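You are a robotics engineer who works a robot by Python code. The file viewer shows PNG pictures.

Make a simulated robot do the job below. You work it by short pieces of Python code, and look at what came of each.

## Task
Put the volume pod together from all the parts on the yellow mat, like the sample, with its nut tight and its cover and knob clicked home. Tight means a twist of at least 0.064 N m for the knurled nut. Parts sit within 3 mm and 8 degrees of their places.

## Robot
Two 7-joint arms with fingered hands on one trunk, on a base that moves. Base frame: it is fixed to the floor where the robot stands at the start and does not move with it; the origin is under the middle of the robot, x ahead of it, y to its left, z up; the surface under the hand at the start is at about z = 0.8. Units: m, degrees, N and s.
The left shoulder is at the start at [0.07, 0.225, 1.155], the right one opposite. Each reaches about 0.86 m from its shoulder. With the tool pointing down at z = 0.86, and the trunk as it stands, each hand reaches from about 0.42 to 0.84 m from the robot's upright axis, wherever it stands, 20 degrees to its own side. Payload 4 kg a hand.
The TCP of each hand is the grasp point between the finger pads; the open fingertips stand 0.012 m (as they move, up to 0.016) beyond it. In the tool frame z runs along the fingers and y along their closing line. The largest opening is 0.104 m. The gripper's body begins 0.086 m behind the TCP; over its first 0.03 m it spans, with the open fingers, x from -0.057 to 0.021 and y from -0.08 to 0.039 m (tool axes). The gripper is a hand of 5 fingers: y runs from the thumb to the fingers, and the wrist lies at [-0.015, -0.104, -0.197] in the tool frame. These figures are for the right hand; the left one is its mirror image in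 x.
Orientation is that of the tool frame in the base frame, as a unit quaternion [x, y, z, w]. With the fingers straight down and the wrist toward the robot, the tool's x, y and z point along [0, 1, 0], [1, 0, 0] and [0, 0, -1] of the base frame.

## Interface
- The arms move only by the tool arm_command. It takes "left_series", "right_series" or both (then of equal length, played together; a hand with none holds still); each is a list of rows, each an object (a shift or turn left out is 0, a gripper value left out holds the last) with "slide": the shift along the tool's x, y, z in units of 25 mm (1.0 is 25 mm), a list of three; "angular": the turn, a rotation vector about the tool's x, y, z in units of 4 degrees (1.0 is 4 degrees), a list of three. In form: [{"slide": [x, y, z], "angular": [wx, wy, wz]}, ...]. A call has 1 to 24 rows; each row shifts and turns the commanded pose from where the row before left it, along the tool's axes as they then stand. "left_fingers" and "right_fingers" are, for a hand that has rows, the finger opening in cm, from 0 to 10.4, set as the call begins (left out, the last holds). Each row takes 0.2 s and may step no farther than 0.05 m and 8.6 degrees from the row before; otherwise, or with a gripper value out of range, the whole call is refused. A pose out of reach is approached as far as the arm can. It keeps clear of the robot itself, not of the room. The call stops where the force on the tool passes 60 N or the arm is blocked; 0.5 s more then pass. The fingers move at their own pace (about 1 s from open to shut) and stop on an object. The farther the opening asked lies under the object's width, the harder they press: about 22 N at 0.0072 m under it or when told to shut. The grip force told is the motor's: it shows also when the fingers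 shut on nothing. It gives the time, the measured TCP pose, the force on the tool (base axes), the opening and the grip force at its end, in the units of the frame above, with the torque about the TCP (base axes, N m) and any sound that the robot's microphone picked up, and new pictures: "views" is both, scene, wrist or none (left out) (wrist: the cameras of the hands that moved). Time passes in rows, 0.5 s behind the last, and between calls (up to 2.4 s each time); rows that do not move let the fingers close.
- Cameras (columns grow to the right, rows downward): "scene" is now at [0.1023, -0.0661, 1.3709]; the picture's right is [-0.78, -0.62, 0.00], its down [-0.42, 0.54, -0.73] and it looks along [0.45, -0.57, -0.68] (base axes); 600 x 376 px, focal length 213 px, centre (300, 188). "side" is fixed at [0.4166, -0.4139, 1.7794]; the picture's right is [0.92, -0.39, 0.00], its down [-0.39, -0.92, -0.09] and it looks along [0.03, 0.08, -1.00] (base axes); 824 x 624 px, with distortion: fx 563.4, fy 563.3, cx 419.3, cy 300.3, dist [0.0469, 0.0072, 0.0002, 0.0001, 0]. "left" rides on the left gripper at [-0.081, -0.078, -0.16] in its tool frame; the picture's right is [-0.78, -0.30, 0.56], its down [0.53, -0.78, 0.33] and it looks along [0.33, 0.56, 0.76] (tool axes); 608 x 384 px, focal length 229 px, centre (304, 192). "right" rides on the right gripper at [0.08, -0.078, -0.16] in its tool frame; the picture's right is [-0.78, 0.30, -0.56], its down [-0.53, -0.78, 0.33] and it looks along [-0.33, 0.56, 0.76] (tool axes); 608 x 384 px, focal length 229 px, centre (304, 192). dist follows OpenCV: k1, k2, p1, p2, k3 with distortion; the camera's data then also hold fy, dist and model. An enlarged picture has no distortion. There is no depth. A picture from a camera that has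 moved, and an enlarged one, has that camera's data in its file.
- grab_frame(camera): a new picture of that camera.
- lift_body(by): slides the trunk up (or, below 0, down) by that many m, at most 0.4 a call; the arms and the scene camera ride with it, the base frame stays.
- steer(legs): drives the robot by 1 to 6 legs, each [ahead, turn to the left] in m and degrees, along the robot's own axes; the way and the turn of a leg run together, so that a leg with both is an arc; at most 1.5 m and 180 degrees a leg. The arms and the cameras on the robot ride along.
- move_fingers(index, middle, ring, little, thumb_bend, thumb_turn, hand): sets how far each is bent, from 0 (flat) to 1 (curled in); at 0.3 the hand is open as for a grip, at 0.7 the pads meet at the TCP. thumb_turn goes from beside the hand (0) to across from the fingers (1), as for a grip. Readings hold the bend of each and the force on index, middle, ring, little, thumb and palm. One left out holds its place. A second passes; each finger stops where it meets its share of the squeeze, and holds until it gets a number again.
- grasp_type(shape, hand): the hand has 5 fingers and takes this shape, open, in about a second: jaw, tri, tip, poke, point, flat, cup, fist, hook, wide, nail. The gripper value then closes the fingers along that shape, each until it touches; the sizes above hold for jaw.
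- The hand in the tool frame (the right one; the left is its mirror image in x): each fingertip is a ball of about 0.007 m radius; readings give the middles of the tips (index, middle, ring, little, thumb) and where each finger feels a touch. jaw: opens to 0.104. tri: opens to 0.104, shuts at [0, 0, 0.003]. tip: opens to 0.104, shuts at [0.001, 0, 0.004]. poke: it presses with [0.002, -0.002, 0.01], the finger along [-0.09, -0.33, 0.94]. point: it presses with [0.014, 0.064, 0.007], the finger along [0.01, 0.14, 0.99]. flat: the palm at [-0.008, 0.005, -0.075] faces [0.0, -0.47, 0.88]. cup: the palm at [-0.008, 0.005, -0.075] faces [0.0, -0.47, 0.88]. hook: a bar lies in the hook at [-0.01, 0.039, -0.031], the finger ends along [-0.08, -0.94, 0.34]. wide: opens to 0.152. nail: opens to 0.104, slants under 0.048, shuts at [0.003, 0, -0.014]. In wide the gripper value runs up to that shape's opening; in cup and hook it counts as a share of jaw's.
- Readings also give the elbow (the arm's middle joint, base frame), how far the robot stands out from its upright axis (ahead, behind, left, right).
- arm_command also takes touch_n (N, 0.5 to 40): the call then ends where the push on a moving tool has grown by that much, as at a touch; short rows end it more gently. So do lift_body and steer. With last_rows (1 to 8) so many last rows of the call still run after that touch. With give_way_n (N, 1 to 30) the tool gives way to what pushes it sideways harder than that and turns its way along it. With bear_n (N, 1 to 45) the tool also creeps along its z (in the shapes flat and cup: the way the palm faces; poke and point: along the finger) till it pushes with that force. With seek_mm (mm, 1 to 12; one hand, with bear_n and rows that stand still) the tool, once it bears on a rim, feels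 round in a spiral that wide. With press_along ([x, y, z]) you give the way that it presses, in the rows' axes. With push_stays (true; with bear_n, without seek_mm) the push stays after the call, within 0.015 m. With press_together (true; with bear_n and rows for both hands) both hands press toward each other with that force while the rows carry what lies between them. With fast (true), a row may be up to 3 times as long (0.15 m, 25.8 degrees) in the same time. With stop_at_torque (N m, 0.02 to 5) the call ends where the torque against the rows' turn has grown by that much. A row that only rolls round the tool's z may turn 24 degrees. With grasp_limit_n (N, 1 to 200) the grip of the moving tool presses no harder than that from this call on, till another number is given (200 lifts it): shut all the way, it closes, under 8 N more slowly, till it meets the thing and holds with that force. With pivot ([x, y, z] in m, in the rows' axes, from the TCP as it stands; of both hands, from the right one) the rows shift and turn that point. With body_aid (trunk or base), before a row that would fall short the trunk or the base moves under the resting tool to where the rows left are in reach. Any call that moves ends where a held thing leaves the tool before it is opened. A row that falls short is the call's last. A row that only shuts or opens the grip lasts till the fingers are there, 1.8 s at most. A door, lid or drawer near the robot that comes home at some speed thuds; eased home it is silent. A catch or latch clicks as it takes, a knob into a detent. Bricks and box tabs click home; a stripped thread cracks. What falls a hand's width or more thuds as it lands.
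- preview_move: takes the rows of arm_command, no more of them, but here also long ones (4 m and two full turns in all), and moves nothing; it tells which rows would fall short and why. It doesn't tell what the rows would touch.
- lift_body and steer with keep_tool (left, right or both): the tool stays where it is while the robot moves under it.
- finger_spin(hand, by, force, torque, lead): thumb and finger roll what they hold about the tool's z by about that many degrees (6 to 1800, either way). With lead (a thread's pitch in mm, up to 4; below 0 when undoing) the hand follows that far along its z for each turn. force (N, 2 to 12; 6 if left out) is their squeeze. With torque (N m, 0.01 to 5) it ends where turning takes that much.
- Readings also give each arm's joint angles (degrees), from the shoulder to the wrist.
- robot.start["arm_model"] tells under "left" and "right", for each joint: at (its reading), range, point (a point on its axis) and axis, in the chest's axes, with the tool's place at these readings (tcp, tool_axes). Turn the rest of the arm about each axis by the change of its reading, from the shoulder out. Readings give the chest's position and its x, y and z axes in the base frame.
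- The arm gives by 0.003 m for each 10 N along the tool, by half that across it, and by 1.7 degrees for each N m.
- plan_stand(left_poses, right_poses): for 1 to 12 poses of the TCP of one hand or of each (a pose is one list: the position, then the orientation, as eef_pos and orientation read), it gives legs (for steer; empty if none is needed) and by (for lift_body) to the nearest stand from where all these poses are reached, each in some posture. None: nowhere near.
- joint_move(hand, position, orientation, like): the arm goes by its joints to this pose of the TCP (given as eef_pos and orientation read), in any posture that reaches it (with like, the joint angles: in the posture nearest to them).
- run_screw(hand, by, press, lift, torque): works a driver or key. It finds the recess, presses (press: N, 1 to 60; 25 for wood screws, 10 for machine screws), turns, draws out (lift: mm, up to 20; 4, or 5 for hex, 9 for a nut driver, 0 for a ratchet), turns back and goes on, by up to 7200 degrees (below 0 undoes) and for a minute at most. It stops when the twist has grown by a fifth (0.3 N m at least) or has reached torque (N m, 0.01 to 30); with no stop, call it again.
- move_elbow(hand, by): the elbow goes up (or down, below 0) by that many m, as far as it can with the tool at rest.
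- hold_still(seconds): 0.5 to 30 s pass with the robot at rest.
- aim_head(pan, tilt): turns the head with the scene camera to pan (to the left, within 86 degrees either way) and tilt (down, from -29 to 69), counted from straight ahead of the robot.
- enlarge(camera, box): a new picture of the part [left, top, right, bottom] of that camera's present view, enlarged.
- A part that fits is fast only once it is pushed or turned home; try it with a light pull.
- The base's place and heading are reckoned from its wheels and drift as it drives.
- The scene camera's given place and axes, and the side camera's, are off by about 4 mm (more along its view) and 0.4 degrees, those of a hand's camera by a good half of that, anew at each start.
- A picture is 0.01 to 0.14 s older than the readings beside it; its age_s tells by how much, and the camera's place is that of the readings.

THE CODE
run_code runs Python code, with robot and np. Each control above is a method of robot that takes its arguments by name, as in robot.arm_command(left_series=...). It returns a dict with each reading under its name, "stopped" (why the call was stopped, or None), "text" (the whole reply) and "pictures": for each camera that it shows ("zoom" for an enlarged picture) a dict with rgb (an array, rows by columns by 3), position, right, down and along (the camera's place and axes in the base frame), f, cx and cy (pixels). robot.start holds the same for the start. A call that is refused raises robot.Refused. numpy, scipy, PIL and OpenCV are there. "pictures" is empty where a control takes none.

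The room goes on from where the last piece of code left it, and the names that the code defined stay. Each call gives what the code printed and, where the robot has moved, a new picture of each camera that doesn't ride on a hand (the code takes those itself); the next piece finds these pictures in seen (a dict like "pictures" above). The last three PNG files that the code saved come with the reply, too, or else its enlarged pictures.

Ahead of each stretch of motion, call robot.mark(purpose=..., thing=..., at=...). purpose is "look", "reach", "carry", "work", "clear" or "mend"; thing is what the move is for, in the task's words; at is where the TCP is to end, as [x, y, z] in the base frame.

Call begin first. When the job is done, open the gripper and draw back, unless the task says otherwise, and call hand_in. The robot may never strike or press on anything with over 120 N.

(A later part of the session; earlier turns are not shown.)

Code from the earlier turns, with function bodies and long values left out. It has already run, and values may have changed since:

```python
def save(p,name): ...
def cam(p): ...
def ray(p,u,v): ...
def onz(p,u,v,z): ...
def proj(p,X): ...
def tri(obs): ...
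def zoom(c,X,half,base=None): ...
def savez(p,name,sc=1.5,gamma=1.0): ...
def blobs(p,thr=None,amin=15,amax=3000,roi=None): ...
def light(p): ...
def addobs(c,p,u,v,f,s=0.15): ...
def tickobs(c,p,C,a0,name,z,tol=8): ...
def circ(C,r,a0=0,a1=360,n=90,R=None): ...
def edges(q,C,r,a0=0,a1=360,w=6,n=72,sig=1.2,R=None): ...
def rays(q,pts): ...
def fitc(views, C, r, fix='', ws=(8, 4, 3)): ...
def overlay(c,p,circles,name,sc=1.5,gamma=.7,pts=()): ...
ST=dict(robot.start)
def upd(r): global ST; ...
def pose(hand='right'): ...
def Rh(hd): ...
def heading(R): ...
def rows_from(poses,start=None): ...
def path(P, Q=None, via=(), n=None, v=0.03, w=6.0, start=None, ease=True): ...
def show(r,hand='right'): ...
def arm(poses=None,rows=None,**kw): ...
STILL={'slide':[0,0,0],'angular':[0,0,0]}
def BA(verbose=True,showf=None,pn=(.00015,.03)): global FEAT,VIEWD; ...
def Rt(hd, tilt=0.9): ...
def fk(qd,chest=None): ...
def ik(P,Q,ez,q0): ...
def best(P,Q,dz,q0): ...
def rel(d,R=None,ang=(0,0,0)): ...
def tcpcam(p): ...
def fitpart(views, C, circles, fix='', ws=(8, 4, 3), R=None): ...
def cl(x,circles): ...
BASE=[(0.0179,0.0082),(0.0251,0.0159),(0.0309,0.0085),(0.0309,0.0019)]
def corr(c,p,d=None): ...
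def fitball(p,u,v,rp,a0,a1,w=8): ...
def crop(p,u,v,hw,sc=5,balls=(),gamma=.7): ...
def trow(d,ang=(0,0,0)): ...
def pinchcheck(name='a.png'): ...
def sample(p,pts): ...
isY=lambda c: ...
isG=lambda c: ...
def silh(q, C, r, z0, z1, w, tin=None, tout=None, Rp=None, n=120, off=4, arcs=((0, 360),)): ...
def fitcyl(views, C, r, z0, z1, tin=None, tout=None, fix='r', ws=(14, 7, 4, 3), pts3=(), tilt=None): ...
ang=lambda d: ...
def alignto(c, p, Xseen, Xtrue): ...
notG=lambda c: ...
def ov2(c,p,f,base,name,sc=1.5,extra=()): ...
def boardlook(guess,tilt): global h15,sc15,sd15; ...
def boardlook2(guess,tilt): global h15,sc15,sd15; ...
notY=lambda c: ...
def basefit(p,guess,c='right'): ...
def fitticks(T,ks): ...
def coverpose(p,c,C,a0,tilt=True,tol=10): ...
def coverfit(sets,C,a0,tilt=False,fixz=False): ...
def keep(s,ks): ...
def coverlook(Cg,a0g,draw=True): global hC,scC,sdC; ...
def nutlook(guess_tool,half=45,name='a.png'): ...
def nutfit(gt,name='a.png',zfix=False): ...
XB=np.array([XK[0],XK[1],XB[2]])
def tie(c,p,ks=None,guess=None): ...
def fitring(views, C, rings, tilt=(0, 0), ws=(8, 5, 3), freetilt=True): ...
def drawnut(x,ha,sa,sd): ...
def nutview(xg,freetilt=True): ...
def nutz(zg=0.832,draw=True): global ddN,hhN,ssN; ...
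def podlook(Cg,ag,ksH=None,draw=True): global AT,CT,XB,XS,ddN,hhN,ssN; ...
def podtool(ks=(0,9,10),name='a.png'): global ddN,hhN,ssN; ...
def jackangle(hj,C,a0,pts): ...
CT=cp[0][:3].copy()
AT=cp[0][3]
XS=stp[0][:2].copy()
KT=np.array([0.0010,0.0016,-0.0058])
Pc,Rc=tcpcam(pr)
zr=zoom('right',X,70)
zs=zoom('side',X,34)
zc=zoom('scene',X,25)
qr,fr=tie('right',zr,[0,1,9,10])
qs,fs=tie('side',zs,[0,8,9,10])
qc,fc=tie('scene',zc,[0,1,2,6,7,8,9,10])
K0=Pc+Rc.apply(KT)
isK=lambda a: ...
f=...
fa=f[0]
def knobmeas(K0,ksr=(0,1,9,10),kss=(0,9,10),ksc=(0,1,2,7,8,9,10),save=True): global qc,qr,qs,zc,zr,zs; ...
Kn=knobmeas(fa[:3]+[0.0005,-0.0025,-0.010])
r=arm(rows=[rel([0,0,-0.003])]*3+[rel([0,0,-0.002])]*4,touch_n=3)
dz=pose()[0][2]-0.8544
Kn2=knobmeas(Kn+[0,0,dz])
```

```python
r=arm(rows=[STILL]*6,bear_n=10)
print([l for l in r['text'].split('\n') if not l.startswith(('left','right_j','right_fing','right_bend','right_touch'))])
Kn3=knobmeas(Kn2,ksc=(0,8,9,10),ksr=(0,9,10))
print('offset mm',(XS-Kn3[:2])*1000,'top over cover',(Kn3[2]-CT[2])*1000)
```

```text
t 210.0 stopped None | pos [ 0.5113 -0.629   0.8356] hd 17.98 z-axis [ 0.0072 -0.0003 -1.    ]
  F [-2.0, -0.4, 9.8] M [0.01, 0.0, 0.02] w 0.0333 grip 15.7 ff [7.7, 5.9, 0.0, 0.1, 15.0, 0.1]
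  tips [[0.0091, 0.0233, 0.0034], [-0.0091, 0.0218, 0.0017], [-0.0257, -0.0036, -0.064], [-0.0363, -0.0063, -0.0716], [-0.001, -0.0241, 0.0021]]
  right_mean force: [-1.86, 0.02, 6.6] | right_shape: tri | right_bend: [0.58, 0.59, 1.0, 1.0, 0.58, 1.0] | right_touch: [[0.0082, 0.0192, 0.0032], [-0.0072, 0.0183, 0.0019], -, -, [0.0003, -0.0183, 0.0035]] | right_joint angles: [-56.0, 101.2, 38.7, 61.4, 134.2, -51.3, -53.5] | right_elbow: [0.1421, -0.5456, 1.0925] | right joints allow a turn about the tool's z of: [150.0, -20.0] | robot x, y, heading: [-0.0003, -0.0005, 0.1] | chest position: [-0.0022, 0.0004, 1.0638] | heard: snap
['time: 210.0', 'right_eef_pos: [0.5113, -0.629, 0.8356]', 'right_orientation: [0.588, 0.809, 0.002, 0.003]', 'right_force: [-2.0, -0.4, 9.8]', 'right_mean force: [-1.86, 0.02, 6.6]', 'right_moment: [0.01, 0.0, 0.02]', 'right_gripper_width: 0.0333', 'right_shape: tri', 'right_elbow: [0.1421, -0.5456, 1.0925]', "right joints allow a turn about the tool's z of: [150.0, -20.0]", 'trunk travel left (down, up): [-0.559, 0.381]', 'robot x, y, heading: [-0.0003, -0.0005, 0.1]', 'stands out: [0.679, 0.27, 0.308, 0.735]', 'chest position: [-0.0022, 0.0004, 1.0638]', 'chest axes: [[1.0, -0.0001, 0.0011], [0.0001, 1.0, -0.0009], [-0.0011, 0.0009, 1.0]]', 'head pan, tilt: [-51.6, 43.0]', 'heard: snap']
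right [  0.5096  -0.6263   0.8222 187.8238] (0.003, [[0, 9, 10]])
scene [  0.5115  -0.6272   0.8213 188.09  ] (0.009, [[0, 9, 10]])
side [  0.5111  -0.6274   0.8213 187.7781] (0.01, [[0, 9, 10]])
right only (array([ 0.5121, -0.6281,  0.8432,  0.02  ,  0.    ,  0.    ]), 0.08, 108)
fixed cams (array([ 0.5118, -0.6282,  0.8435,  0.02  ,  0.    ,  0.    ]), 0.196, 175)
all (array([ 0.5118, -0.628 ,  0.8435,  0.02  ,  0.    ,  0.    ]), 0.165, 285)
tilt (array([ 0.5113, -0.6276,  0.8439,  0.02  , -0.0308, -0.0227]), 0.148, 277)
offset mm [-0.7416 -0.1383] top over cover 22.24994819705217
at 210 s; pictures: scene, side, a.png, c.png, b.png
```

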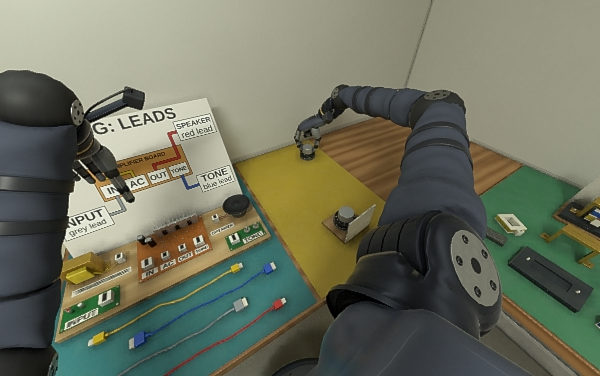

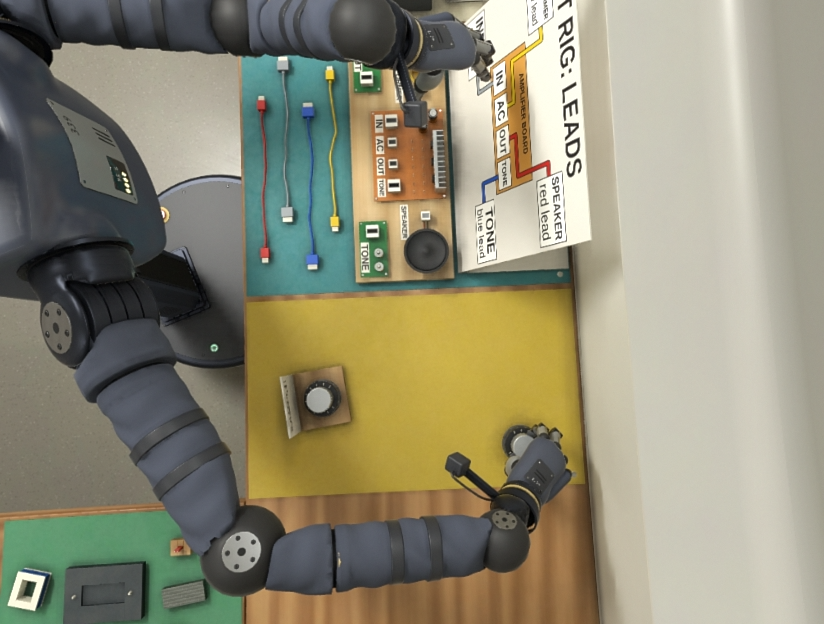

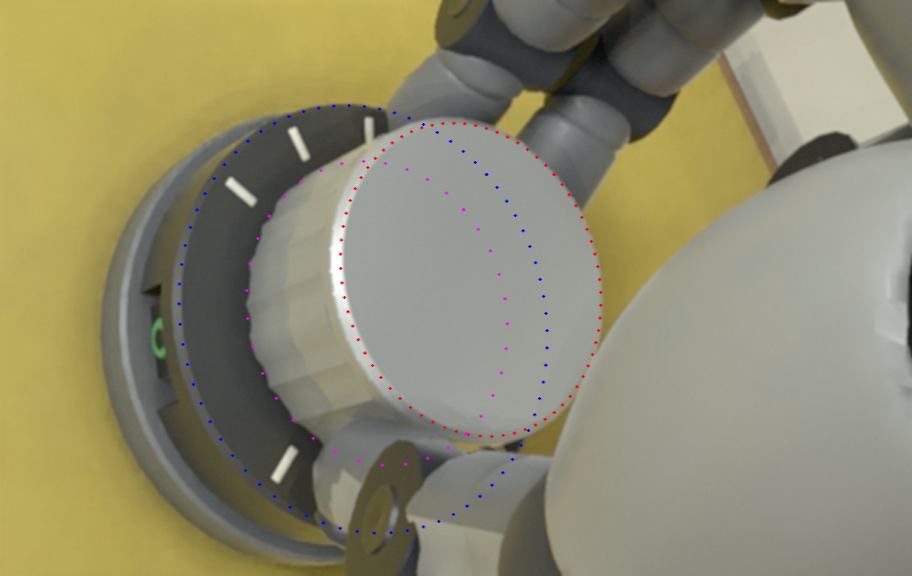

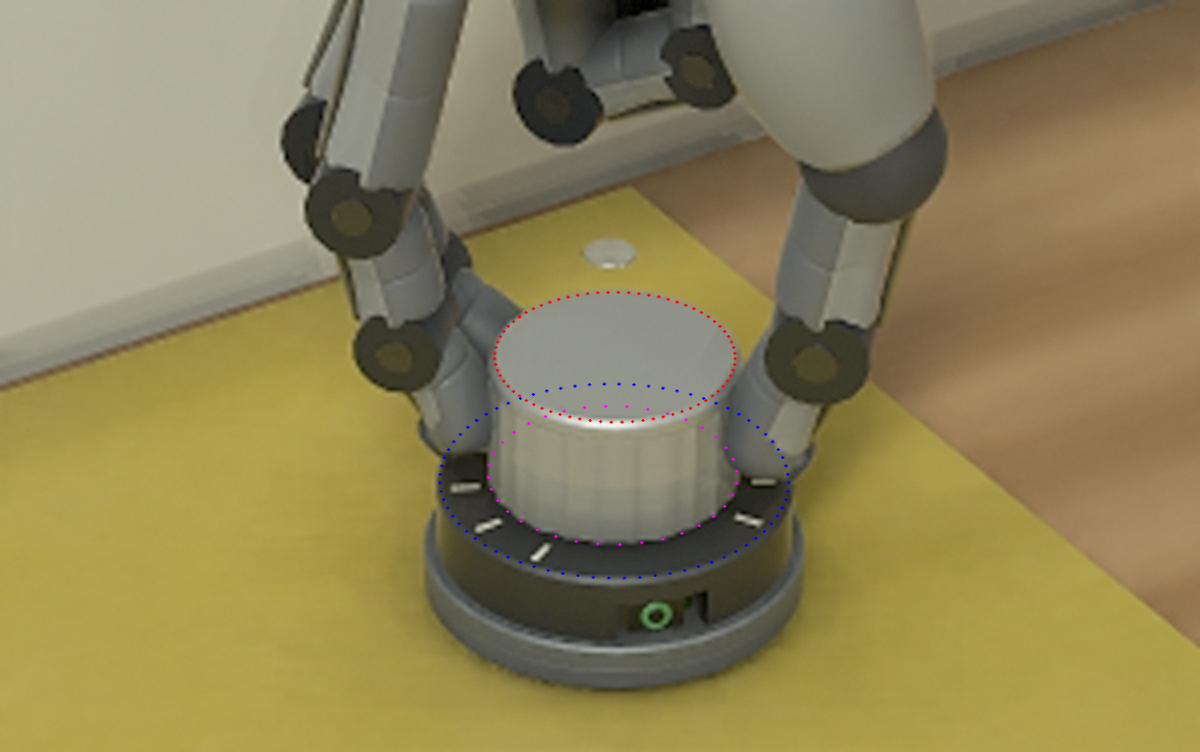

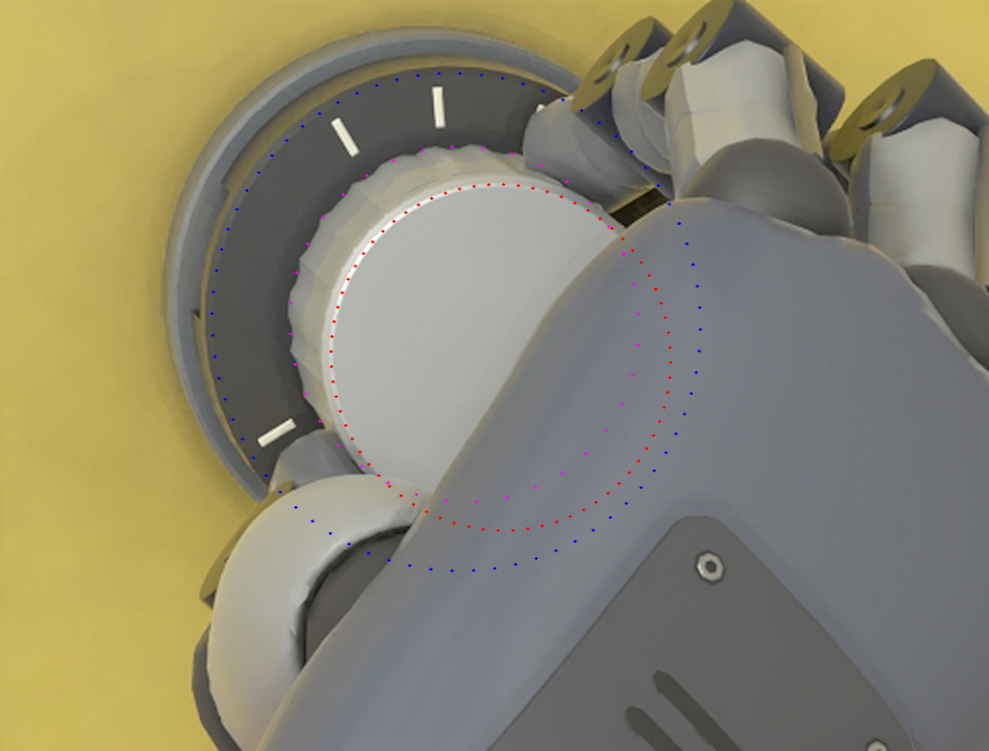

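```python
print(ST['text'] if False else '')
Xs0=np.array([0.2455,-0.428,0.85])
s2=zoom('side',Xs0,34);c2=zoom('scene',Xs0,28)
savez(s2,'a.png',1.2,0.8);savez(c2,'b.png',1.5,0.8)
print([ (round(u),round(v),a) for u,v,a in blobs(s2)])
print([ (round(u),round(v),a) for u,v,a in blobs(c2)])
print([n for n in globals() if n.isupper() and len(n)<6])
```

```text
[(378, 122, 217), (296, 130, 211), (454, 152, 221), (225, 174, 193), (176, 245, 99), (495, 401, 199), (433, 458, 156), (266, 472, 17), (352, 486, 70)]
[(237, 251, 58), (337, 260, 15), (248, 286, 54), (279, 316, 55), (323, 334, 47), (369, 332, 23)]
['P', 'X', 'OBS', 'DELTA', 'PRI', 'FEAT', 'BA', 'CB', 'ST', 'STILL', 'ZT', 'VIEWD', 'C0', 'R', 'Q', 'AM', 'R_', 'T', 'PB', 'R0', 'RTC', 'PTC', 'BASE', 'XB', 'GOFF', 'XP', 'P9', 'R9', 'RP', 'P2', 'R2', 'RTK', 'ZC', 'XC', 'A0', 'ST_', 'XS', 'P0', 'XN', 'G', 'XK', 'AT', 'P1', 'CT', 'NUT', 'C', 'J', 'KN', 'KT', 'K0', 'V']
at 210 s; pictures: a.png, b.png
```

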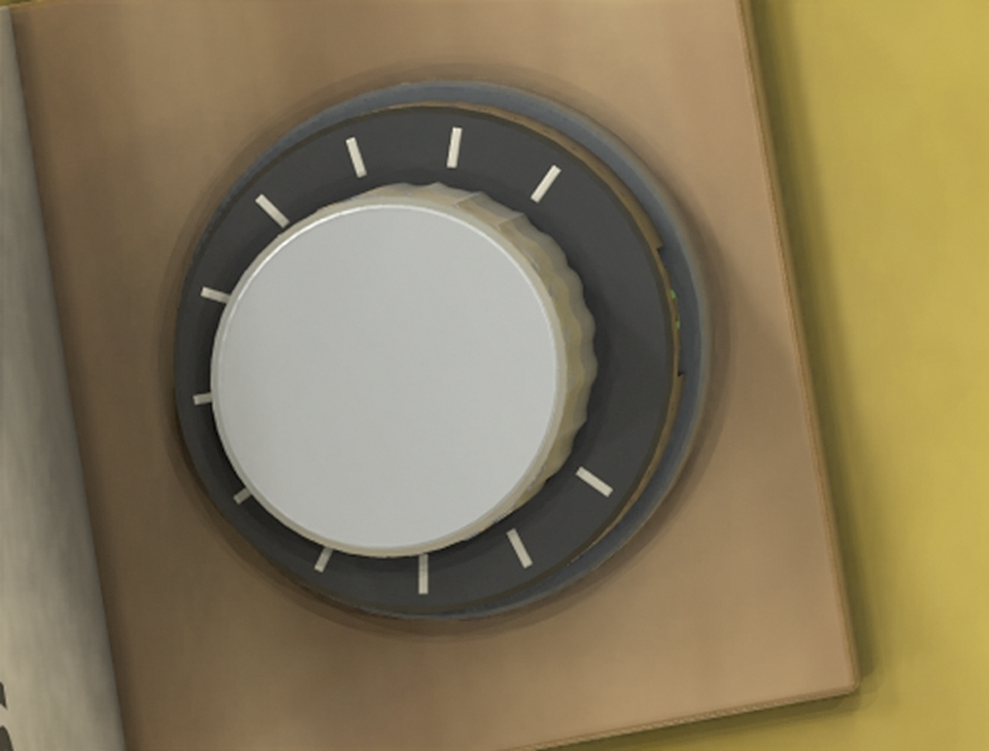

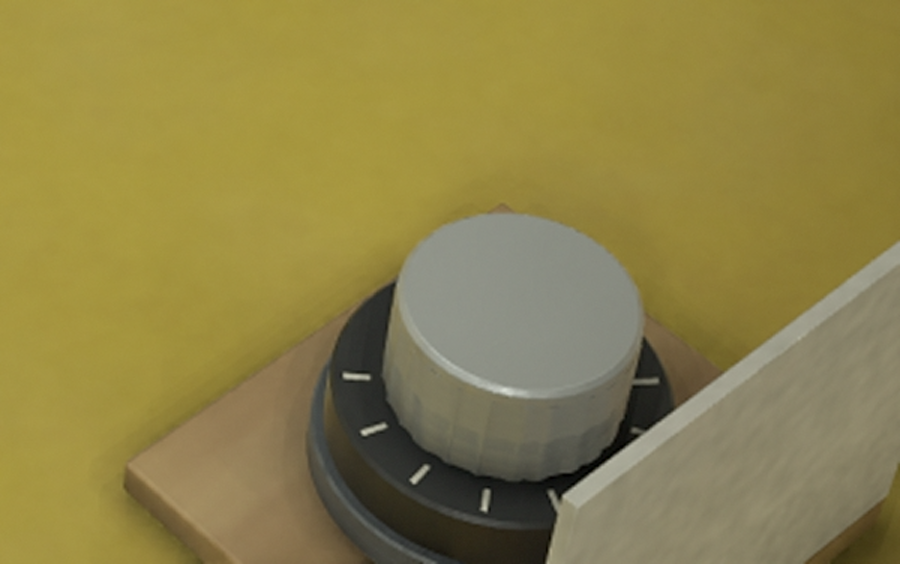

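```python
qS=corr('side',s2);qC=corr('scene',c2)
US=np.array([(454,152),(378,122),(296,130),(225,174),(433,458),(495,401)],float);KS=np.array([0,1,2,3,9,10])
bl=np.array([(u,v) for u,v,a in blobs(s2)]);US=np.array([bl[np.argmin(np.linalg.norm(bl-u,axis=1))] for u in US])+.5
UC=np.array([(237,251),(248,286),(279,316),(323,334)],float);KC=np.array([0,1,2,3])
bl=np.array([(u,v) for u,v,a in blobs(c2)]);UC=np.array([bl[np.argmin(np.linalg.norm(bl-u,axis=1))] for u in UC])+.5
fS=coverfit([(qS,US,KS),(qC,UC,KC)],[0.2455,-0.428,0.835],30);print(fS)
CS=fS[0][:3]
a1=coverfit([(qS,US,KS)],CS,fS[0][3],fixz=True);a2=coverfit([(qC,UC,KC)],CS,fS[0][3],fixz=True);print(a1,a2)
tS=alignto('side',s2,a1[0][:3],CS);tC=alignto('scene',c2,a2[0][:3],CS)
f=fitcyl([('side',tS),('scene',tC)],CS+[0,0,0.023],0.020,-0.0215,-0.001,fix='r',ws=(12,7,4,3));print(f,(f[0][:3]-CS)*1000)
print(fitcyl([('side',tS),('scene',tC)],f[0][:3],0.020,-0.0215,-0.001,fix='r',ws=(5,3),tilt=(0,0)))
ov2('scene',tC,np.r_[f[0][:3],0.019,0,0],[[*CS,0.028]],'a.png',2,extra=[(0.02,-0.022)])
```

```text
(array([ 0.2357, -0.4261,  0.8348, 31.9079,  0.    ,  0.    ]), 0.076, [[0, 1, 2, 3, 9, 10], [0, 1, 2, 3]])
(array([ 0.2357, -0.4262,  0.8348, 31.9083,  0.    ,  0.    ]), 0.035, [[0, 1, 2, 3, 9, 10]]) (array([ 0.2328, -0.4211,  0.8348, 31.8169,  0.    ,  0.    ]), 0.021, [[0, 1, 2, 3]])
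(array([ 0.2358, -0.4262,  0.8567,  0.02  ,  0.    ,  0.    ]), 0.148, 219) [ 0.0714 -0.0127 21.921 ]
(array([ 0.2361, -0.4262,  0.857 ,  0.02  ,  0.0029,  0.03  ]), 0.164, 240)
at 210 s; pictures: a.png
```

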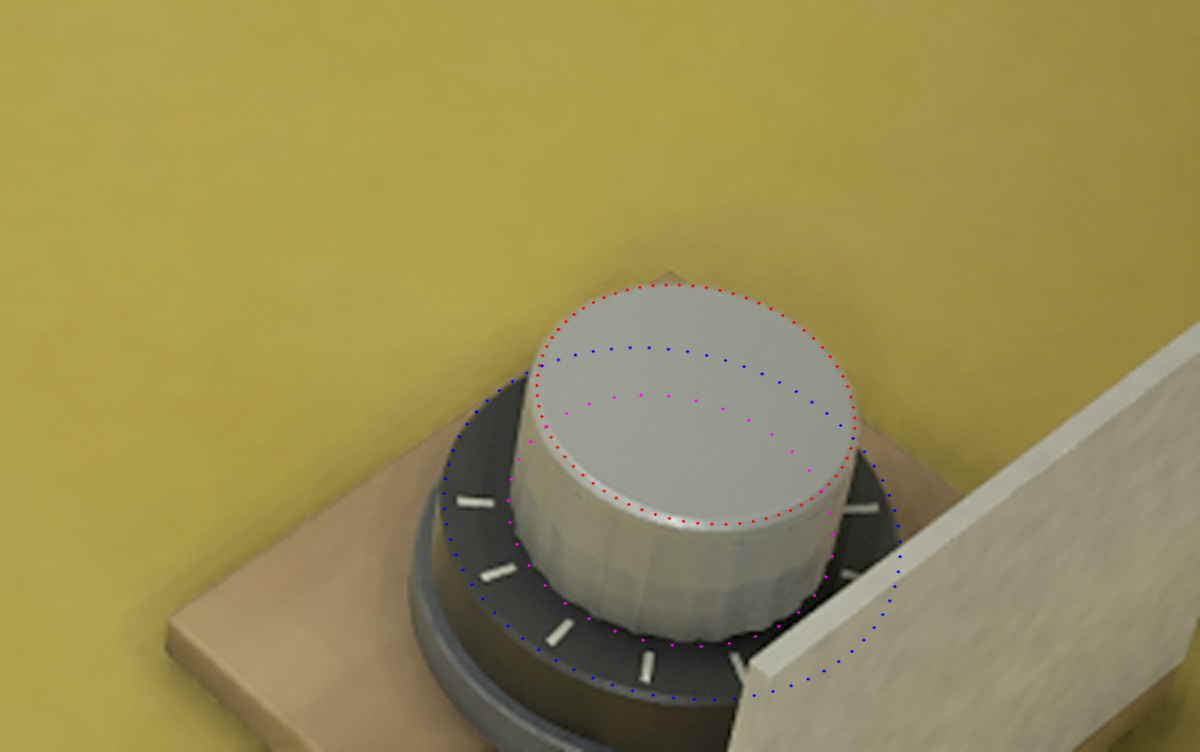

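```python
r=arm(rows=[rel([0,0,0.002])]*3+[STILL]*3)
print([l for l in r['text'].split('\n') if 'heard' in l or 'mean' in l])
X=np.array([*XS,0.83])
zc=zoom('scene',X,25);savez(zc,'a.png',2,0.8)
zr=zoom('right',X,70);savez(zr,'b.png',1.5,0.8)
s=keep(coverpose(zc,'scene',CT,AT),[0,8,9,10]);zs=zoom('side',X,34);s_=keep(coverpose(zs,'side',CT,AT),[0,9,10])
print(coverfit([s,s_],CT,AT))
```

```text
t 211.4 stopped None | pos [ 0.5124 -0.6299  0.8368] hd 18.30 z-axis [ 0.  0. -1.]
  F [-0.8, 0.3, 2.2] M [0.06, -0.05, 0.06] w 0.0332 grip 16.1 ff [7.8, 5.9, 0.1, 0.0, 13.5, 0.0]
  tips [[0.0081, 0.0237, 0.0036], [-0.0094, 0.0236, 0.003], [-0.0257, -0.0036, -0.064], [-0.0363, -0.0063, -0.0716], [0.0001, -0.0236, 0.0033]]
  right_mean force: [-0.39, -0.29, 2.5] | right_shape: tri | right_bend: [0.58, 0.59, 1.0, 1.0, 0.58, 1.0] | right_touch: [[0.0069, 0.019, 0.0037], [-0.0065, 0.0187, 0.0033], -, -, [0.001, -0.0188, 0.0028]] | right_joint angles: [-52.9, 101.8, 34.5, 61.4, 135.8, -51.2, -54.1] | right_elbow: [0.1425, -0.5446, 1.0988] | right joints allow a turn about the tool's z of: [150.0, -20.0] | robot x, y, heading: [-0.0003, -0.0005, 0.1] | chest position: [-0.0002, 0.0003, 1.0639]
['left_mean force: [0.27, -0.24, 0.19]', 'right_mean force: [-0.39, -0.29, 2.5]']
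(array([  0.5112,  -0.6273,   0.8215, 187.7179,   0.    ,   0.    ]), 0.038, [[0, 8, 9, 10], [0, 9, 10]])
at 211 s; pictures: scene, side, a.png, b.png
```

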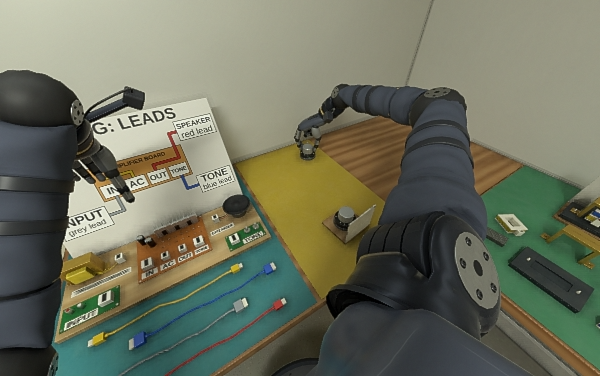

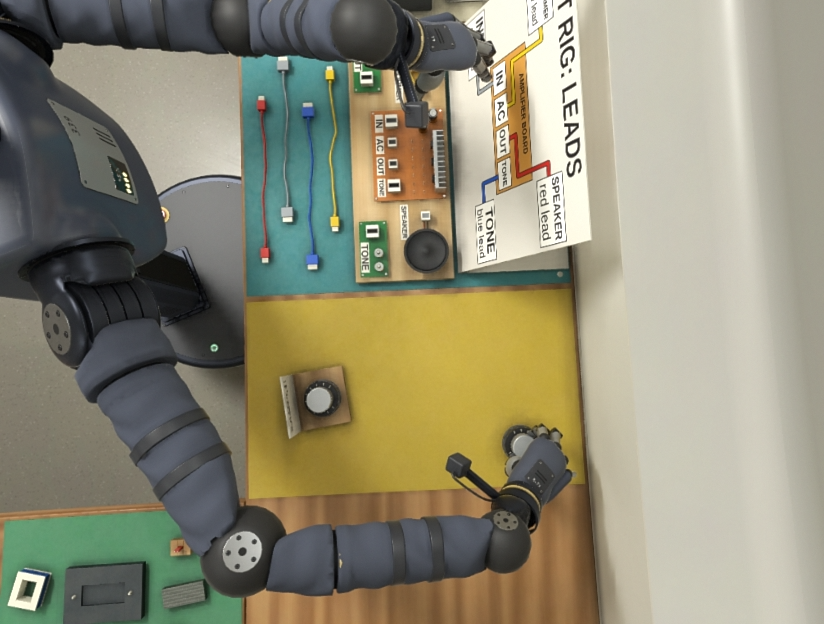

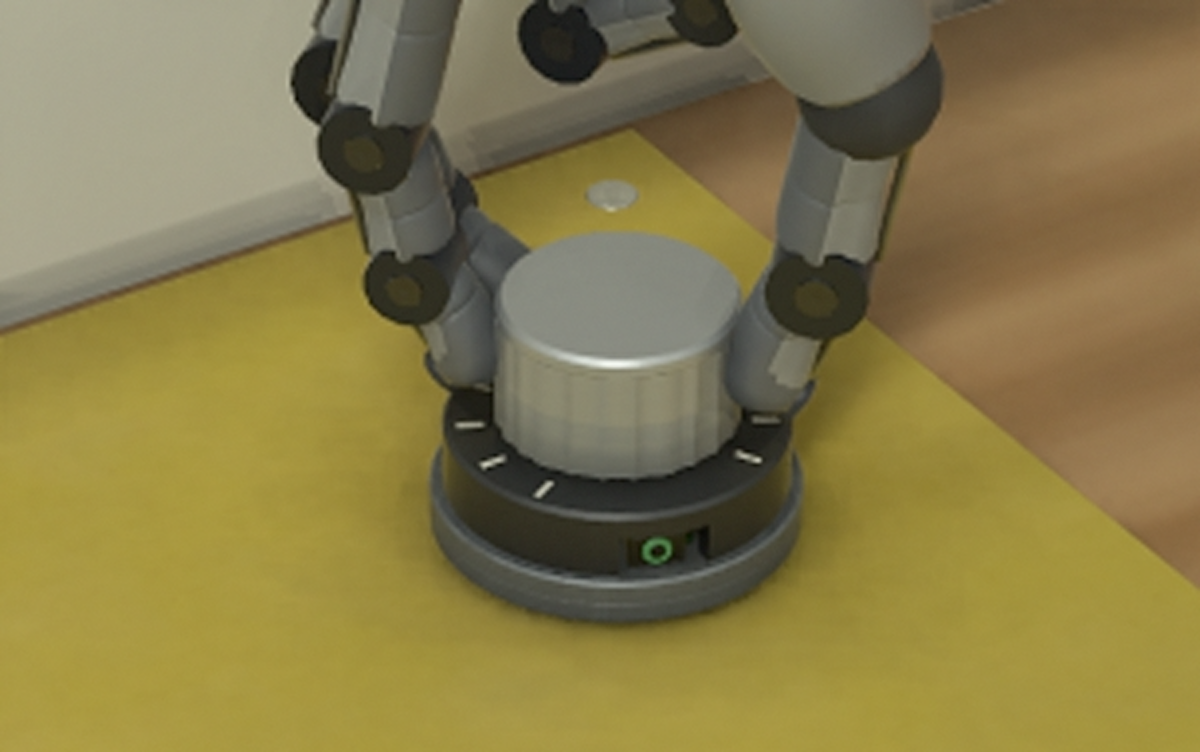

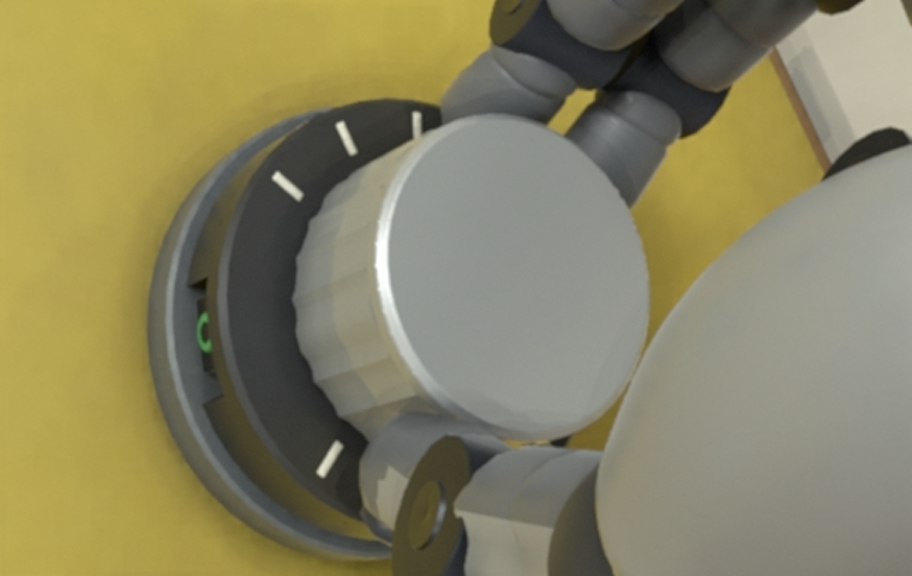

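```python
r=arm(rows=[rel([0,0,0.003])]*2+[STILL]*3)
print([l for l in r['text'].split('\n') if 'heard' in l or 'mean' in l])
zc=zoom('scene',X,25);savez(zc,'a.png',2,0.8)
zs=zoom('side',X,34)
s=keep(coverpose(zc,'scene',CT+[0,0,0.002],AT),[0,8,9,10]);s_=keep(coverpose(zs,'side',CT,AT),[0,9,10])
fc_=coverfit([s,s_],CT,AT);print(fc_)
f=fitcyl([('scene',zc),('side',zs)],fc_[0][:3]+[0.0005,-0.0005,0.0222],0.020,-0.0215,-0.001,fix='r',ws=(12,7,4,3));print(f,(f[0][:3]-fc_[0][:3])*1000)
```

```text
t 212.5 stopped None | pos [ 0.5116 -0.6309  0.8402] hd 18.14 z-axis [-0.0016  0.0012 -1.    ]
  F [-0.1, -0.3, -3.3] M [-0.02, 0.02, -0.02] w 0.0338 grip 15.6 ff [8.0, 6.0, 0.1, 0.1, 13.2, 0.1]
  tips [[0.0081, 0.0237, 0.0036], [-0.0083, 0.022, 0.0034], [-0.0257, -0.0036, -0.064], [-0.0363, -0.0063, -0.0716], [0.0001, -0.0236, 0.0033]]
  right_mean force: [0.23, 0.36, -2.99] | right_shape: tri | right_bend: [0.58, 0.59, 1.0, 1.0, 0.57, 1.0] | right_touch: [[0.0082, 0.0197, 0.004], [-0.0066, 0.0179, 0.0023], -, -, [0.0007, -0.0194, 0.003]] | right_joint angles: [-51.9, 101.8, 34.4, 61.6, 134.9, -51.7, -53.2] | right_elbow: [0.143, -0.5414, 1.1009] | right joints allow a turn about the tool's z of: [150.0, -20.0] | robot x, y, heading: [-0.0003, -0.0005, 0.1] | chest position: [0.001, -0.001, 1.0639]
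['left_mean force: [-0.23, -0.04, -0.31]', 'right_mean force: [0.23, 0.36, -2.99]']
(array([  0.5122,  -0.6275,   0.8234, 186.9346,   0.    ,   0.    ]), 0.062, [[0, 8, 9, 10], [0, 9, 10]])
(array([ 0.5127, -0.6283,  0.8462,  0.02  ,  0.    ,  0.    ]), 0.175, 143) [ 0.5308 -0.8244 22.781 ]
at 213 s; pictures: scene, side, a.png
```

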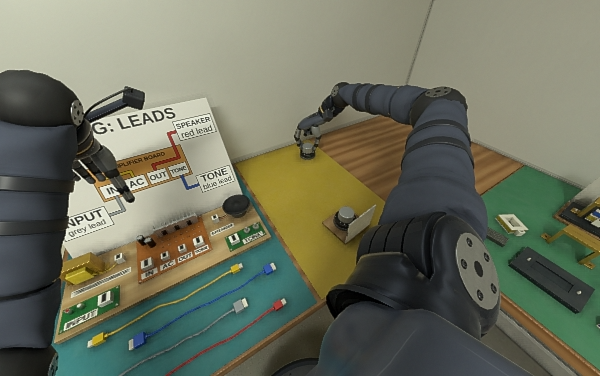

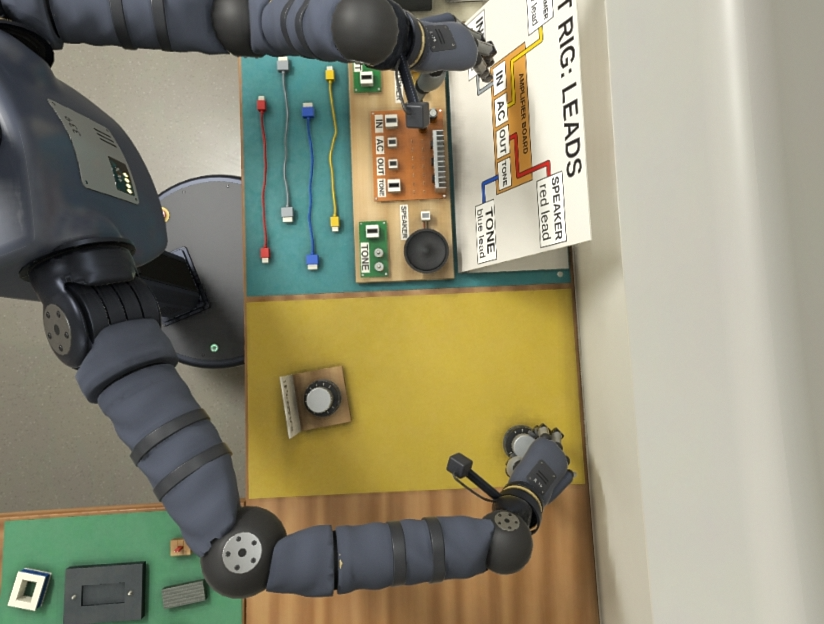

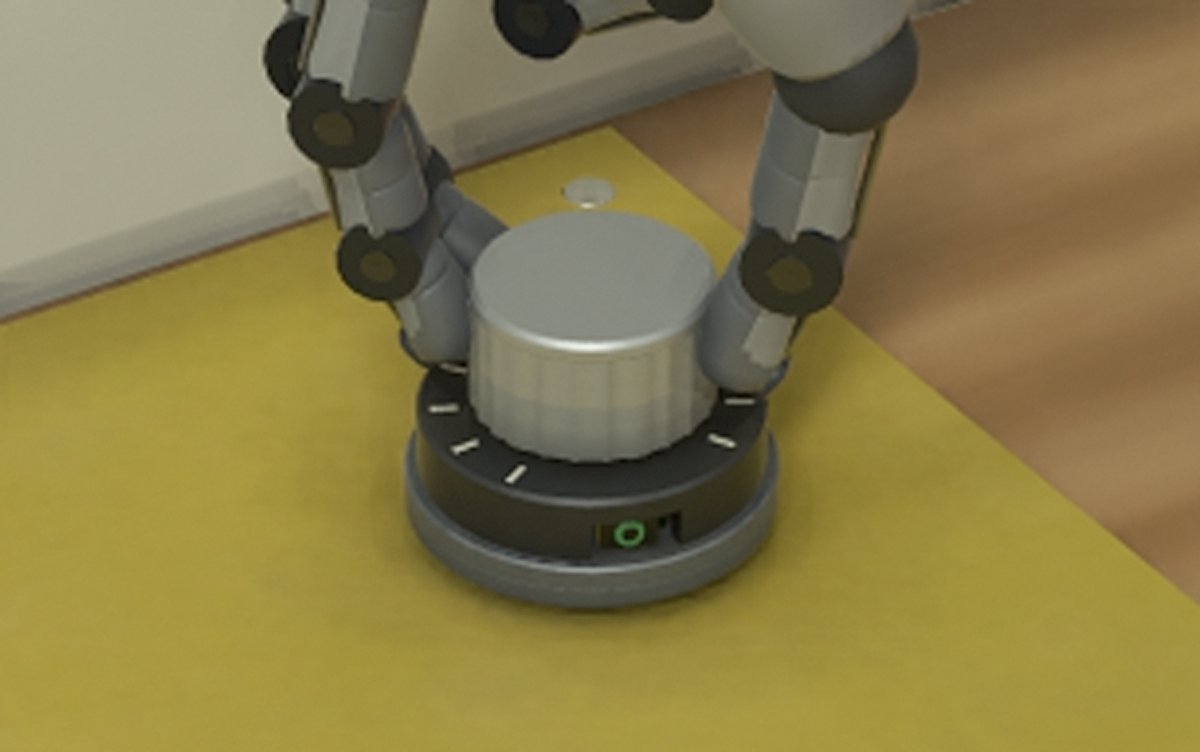

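```python
r=arm(rows=[rel([0,0,-0.003]),rel([0,0,-0.0022]),STILL,STILL])
print([l for l in r['text'].split('\n') if 'heard' in l or 'mean' in l])
```

```text
t 213.4 stopped None | pos [ 0.5116 -0.63    0.8366] hd 18.14 z-axis [ 0.0012  0.0016 -1.    ]
  F [0.5, -1.0, 1.2] M [-0.02, -0.06, 0.02] w 0.0338 grip 16.1 ff [7.9, 6.5, 0.0, 0.0, 14.2, 0.0]
  tips [[0.0081, 0.0237, 0.0036], [-0.0083, 0.022, 0.0034], [-0.0257, -0.0036, -0.064], [-0.0363, -0.0063, -0.0716], [0.0001, -0.0236, 0.0033]]
  right_mean force: [0.02, -0.79, 0.66] | right_shape: tri | right_bend: [0.58, 0.59, 1.0, 1.0, 0.57, 1.0] | right_touch: [[0.0078, 0.0185, 0.0048], [-0.0067, 0.0185, 0.0031], -, -, [0.0007, -0.0194, 0.0028]] | right_joint angles: [-52.7, 101.8, 34.4, 61.7, 135.4, -51.1, -53.6] | right_elbow: [0.1416, -0.5476, 1.0991] | right joints allow a turn about the tool's z of: [150.0, -20.0] | robot x, y, heading: [-0.0003, -0.0005, 0.1] | chest position: [0.0005, -0.0006, 1.0639]
['left_mean force: [0.12, 0.23, 0.0]', 'right_mean force: [0.02, -0.79, 0.66]']
at 213 s; pictures: scene, side
```

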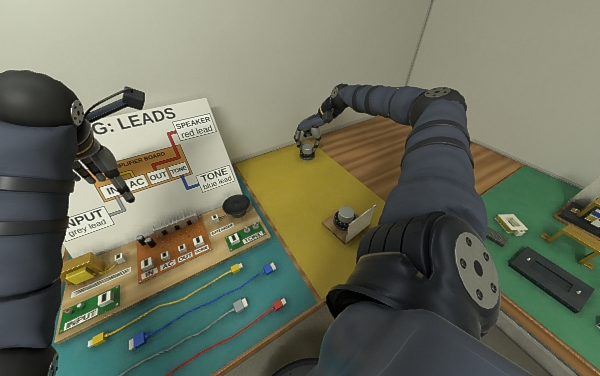

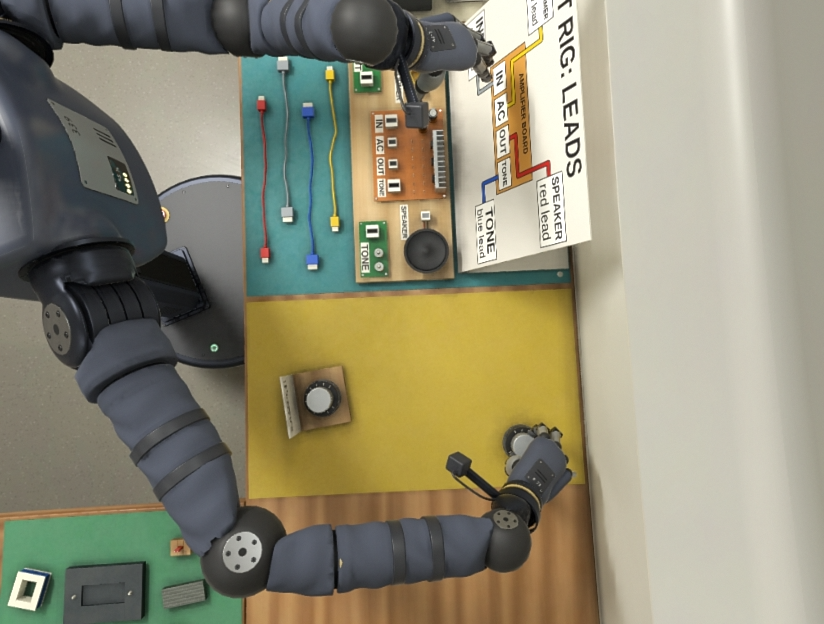

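```python
p0,R0=pose()
Pe=np.array([0.465,-0.635,0.975])
ps_=path(Pe,Rh(12),via=[p0+[0,0,0.06],p0+[0,0,0.11]],n=7)
rows=[STILL]*3+rows_from(ps_)
print(robot.preview_move(right_series=rows)['text'][:300])
robot.mark(purpose='clear',thing='knob',at=Pe.tolist())
r=arm(rows=rows,right_fingers=7.0)
print([l for l in r['text'].split('\n') if 'heard' in l])
X=np.array([*XS,0.83])
zc=zoom('scene',X,22);zs=zoom('side',X,34);zr=zoom('right',X,50)
savez(zc,'a.png',2,0.8);savez(zs,'b.png',1.2,0.8);savez(zr,'c.png',1.5,0.8)
sC=coverpose(zc,'scene',CT,AT);sS=coverpose(zs,'side',CT,AT);print(sC[2],sS[2])
```

```text
every row is in reach
right fingertips at the last pose, as now bent (base frame): [[0.486, -0.623, 0.971], [0.488, -0.639, 0.972], [0.466, -0.662, 1.04], [0.467, -0.673, 1.046], [0.441, -0.641, 0.972]]
t 216.9 stopped None | pos [ 0.4651 -0.6352  0.9752] hd 12.02 z-axis [-0.0028 -0.0003 -1.    ]
  F [-0.2, -0.3, -0.6] M [0.02, 0.01, -0.01] w 0.0693 grip 0.0 ff [0.0, 0.1, 0.1, 0.0, 0.1, 0.0]
  tips [[0.0078, 0.0402, 0.0037], [-0.0078, 0.0422, 0.004], [-0.0241, -0.0069, -0.0542], [-0.0364, -0.0092, -0.0618], [-0.0001, -0.0431, 0.0031]]
  right_shape: tri | right_bend: [0.44, 0.43, 0.95, 0.96, 0.43, 0.99] | right_joint angles: [-18.9, 92.3, 36.3, 70.1, 104.9, -75.2, -31.0] | right_elbow: [0.0914, -0.5537, 1.0816] | right joints allow a turn about the tool's z of: [180.0, -50.0] | robot x, y, heading: [-0.0003, -0.0005, 0.1] | chest position: [0.0007, -0.0005, 1.0639]
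[]
[ 7  1  8  0  9 10] [ 9  8 10  7  6  0  1  2]
at 217 s; pictures: scene, side, a.png, b.png, c.png
```

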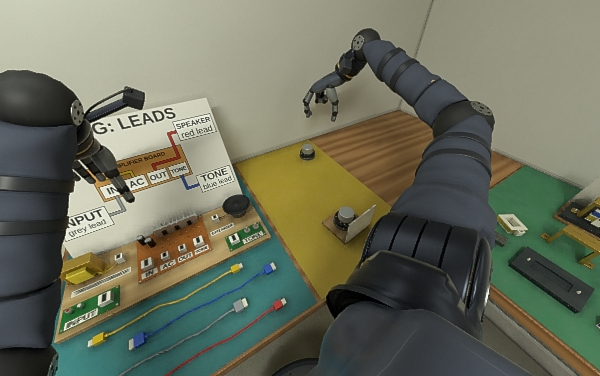

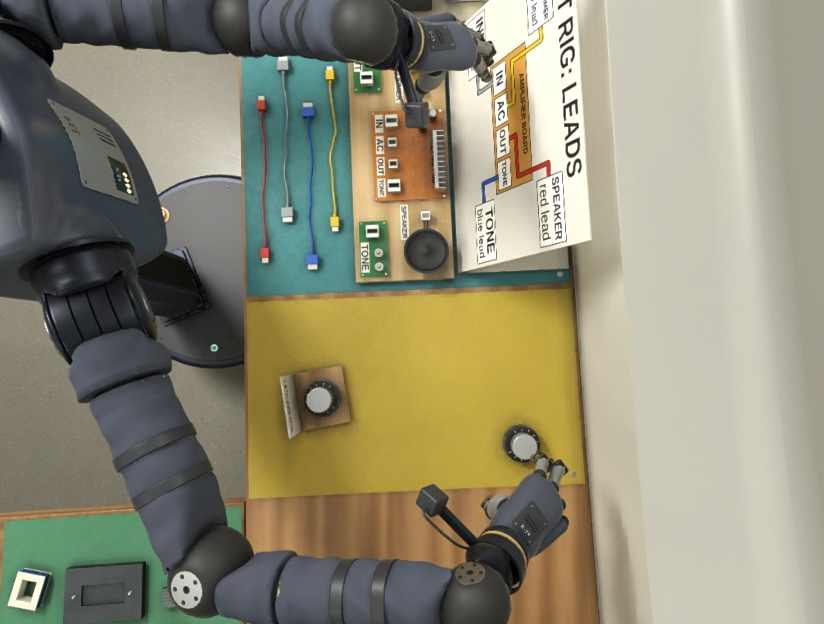

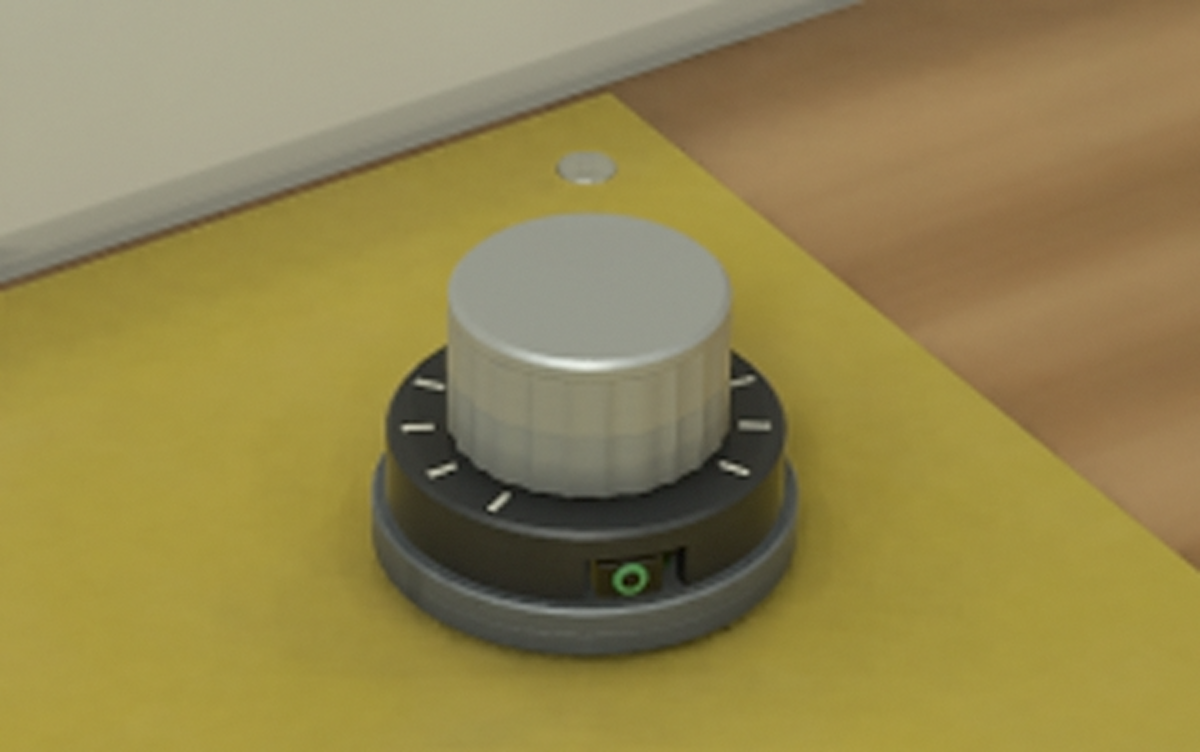

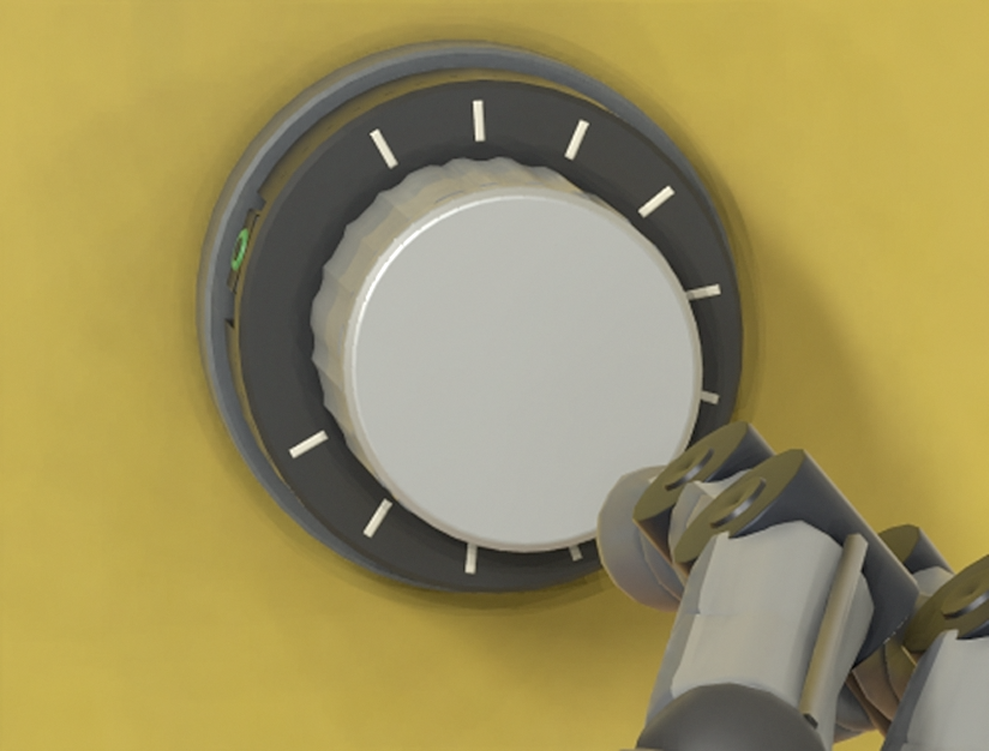

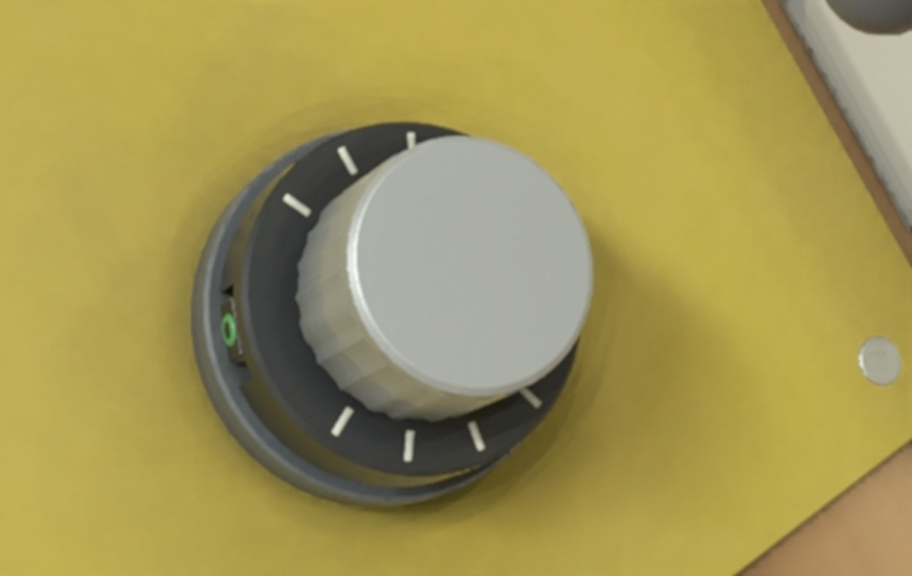

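```python
sR=coverpose(zr,'right',CT,AT);print(sR[2])
fz=coverfit([keep(sC,[0,1,8,9,10]),keep(sS,[0,1,7,8,9,10])],CT,AT);print('cover',fz)
print('side tilt',coverfit([keep(sS,[0,1,7,8,9,10])],CT,AT,tilt=True,fixz=True))
print('right tilt',coverfit([keep(sR,[0,1,2,9,10])],CT,AT,tilt=True))
CT_old,AT_old=CT.copy(),AT
CT=fz[0][:3].copy();AT=fz[0][3]
V=[]
for c,p,ks in [('right',zr,[0,1,2,9,10]),('scene',zc,[0,1,8,9,10]),('side',zs,[0,1,7,8,9,10])]:
    q,f=tie(c,p,ks);V.append((c,q));print(c,f)
f=fitcyl(V,CT+[0,0,0.0222],0.020,-0.0215,-0.001,fix='r',ws=(12,7,4,3));print('knob',f,(f[0][:3]-CT)*1000)
print(fitcyl(V,f[0][:3],0.020,-0.0215,-0.001,fix='r',ws=(5,3),tilt=(0,0)))
def green(p):
    a=np.asarray(p['rgb']).astype(int);m=(a[...,1]-a[...,0]>25)&(a[...,1]-a[...,2]>20);v,u=np.nonzero(m);return (u.min()+u.max())/2+.5,(v.min()+v.max())/2+.5,len(u)
G_=[green(q) for c,q in V];print(G_)
print(BASE,XB)
```

```text
[ 8  9 10  0  2  1]
cover (array([  0.5121,  -0.6271,   0.8215, 186.4775,   0.    ,   0.    ]), 0.061, [[0, 1, 8, 9, 10], [0, 1, 7, 8, 9, 10]])
side tilt (array([  0.5121,  -0.6272,   0.8213, 186.4475,  -0.0156,  -0.0074]), 0.036, [[0, 1, 7, 8, 9, 10]])
right tilt (array([  0.5086,  -0.6262,   0.8249, 186.159 ,  -0.0198,   0.0049]), 0.018, [[0, 1, 2, 9, 10]])
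right (array([  0.509 ,  -0.6263,   0.824 , 186.5541,   0.    ,   0.    ]), 0.013, [[0, 1, 2, 9, 10]])
scene (array([  0.5124,  -0.6269,   0.8215, 186.5857,   0.    ,   0.    ]), 0.041, [[0, 1, 8, 9, 10]])
side (array([  0.5121,  -0.6271,   0.8215, 186.4712,   0.    ,   0.    ]), 0.028, [[0, 1, 7, 8, 9, 10]])
knob (array([ 0.5117, -0.6269,  0.8436,  0.02  ,  0.    ,  0.    ]), 0.13, 345) [-0.4556  0.2164 22.1824]
(array([ 0.5114, -0.6265,  0.844 ,  0.02  , -0.0268, -0.0184]), 0.124, 350)
[(np.float64(153.0), np.float64(219.5), 133), (np.float64(315.0), np.float64(289.5), 131), (np.float64(199.5), np.float64(207.5), 165)]
[(0.0179, 0.0082), (0.0251, 0.0159), (0.0309, 0.0085), (0.0309, 0.0019)] [ 0.5043 -0.6234  0.8008]
at 217 s; pictures: none, as the robot has not moved
```

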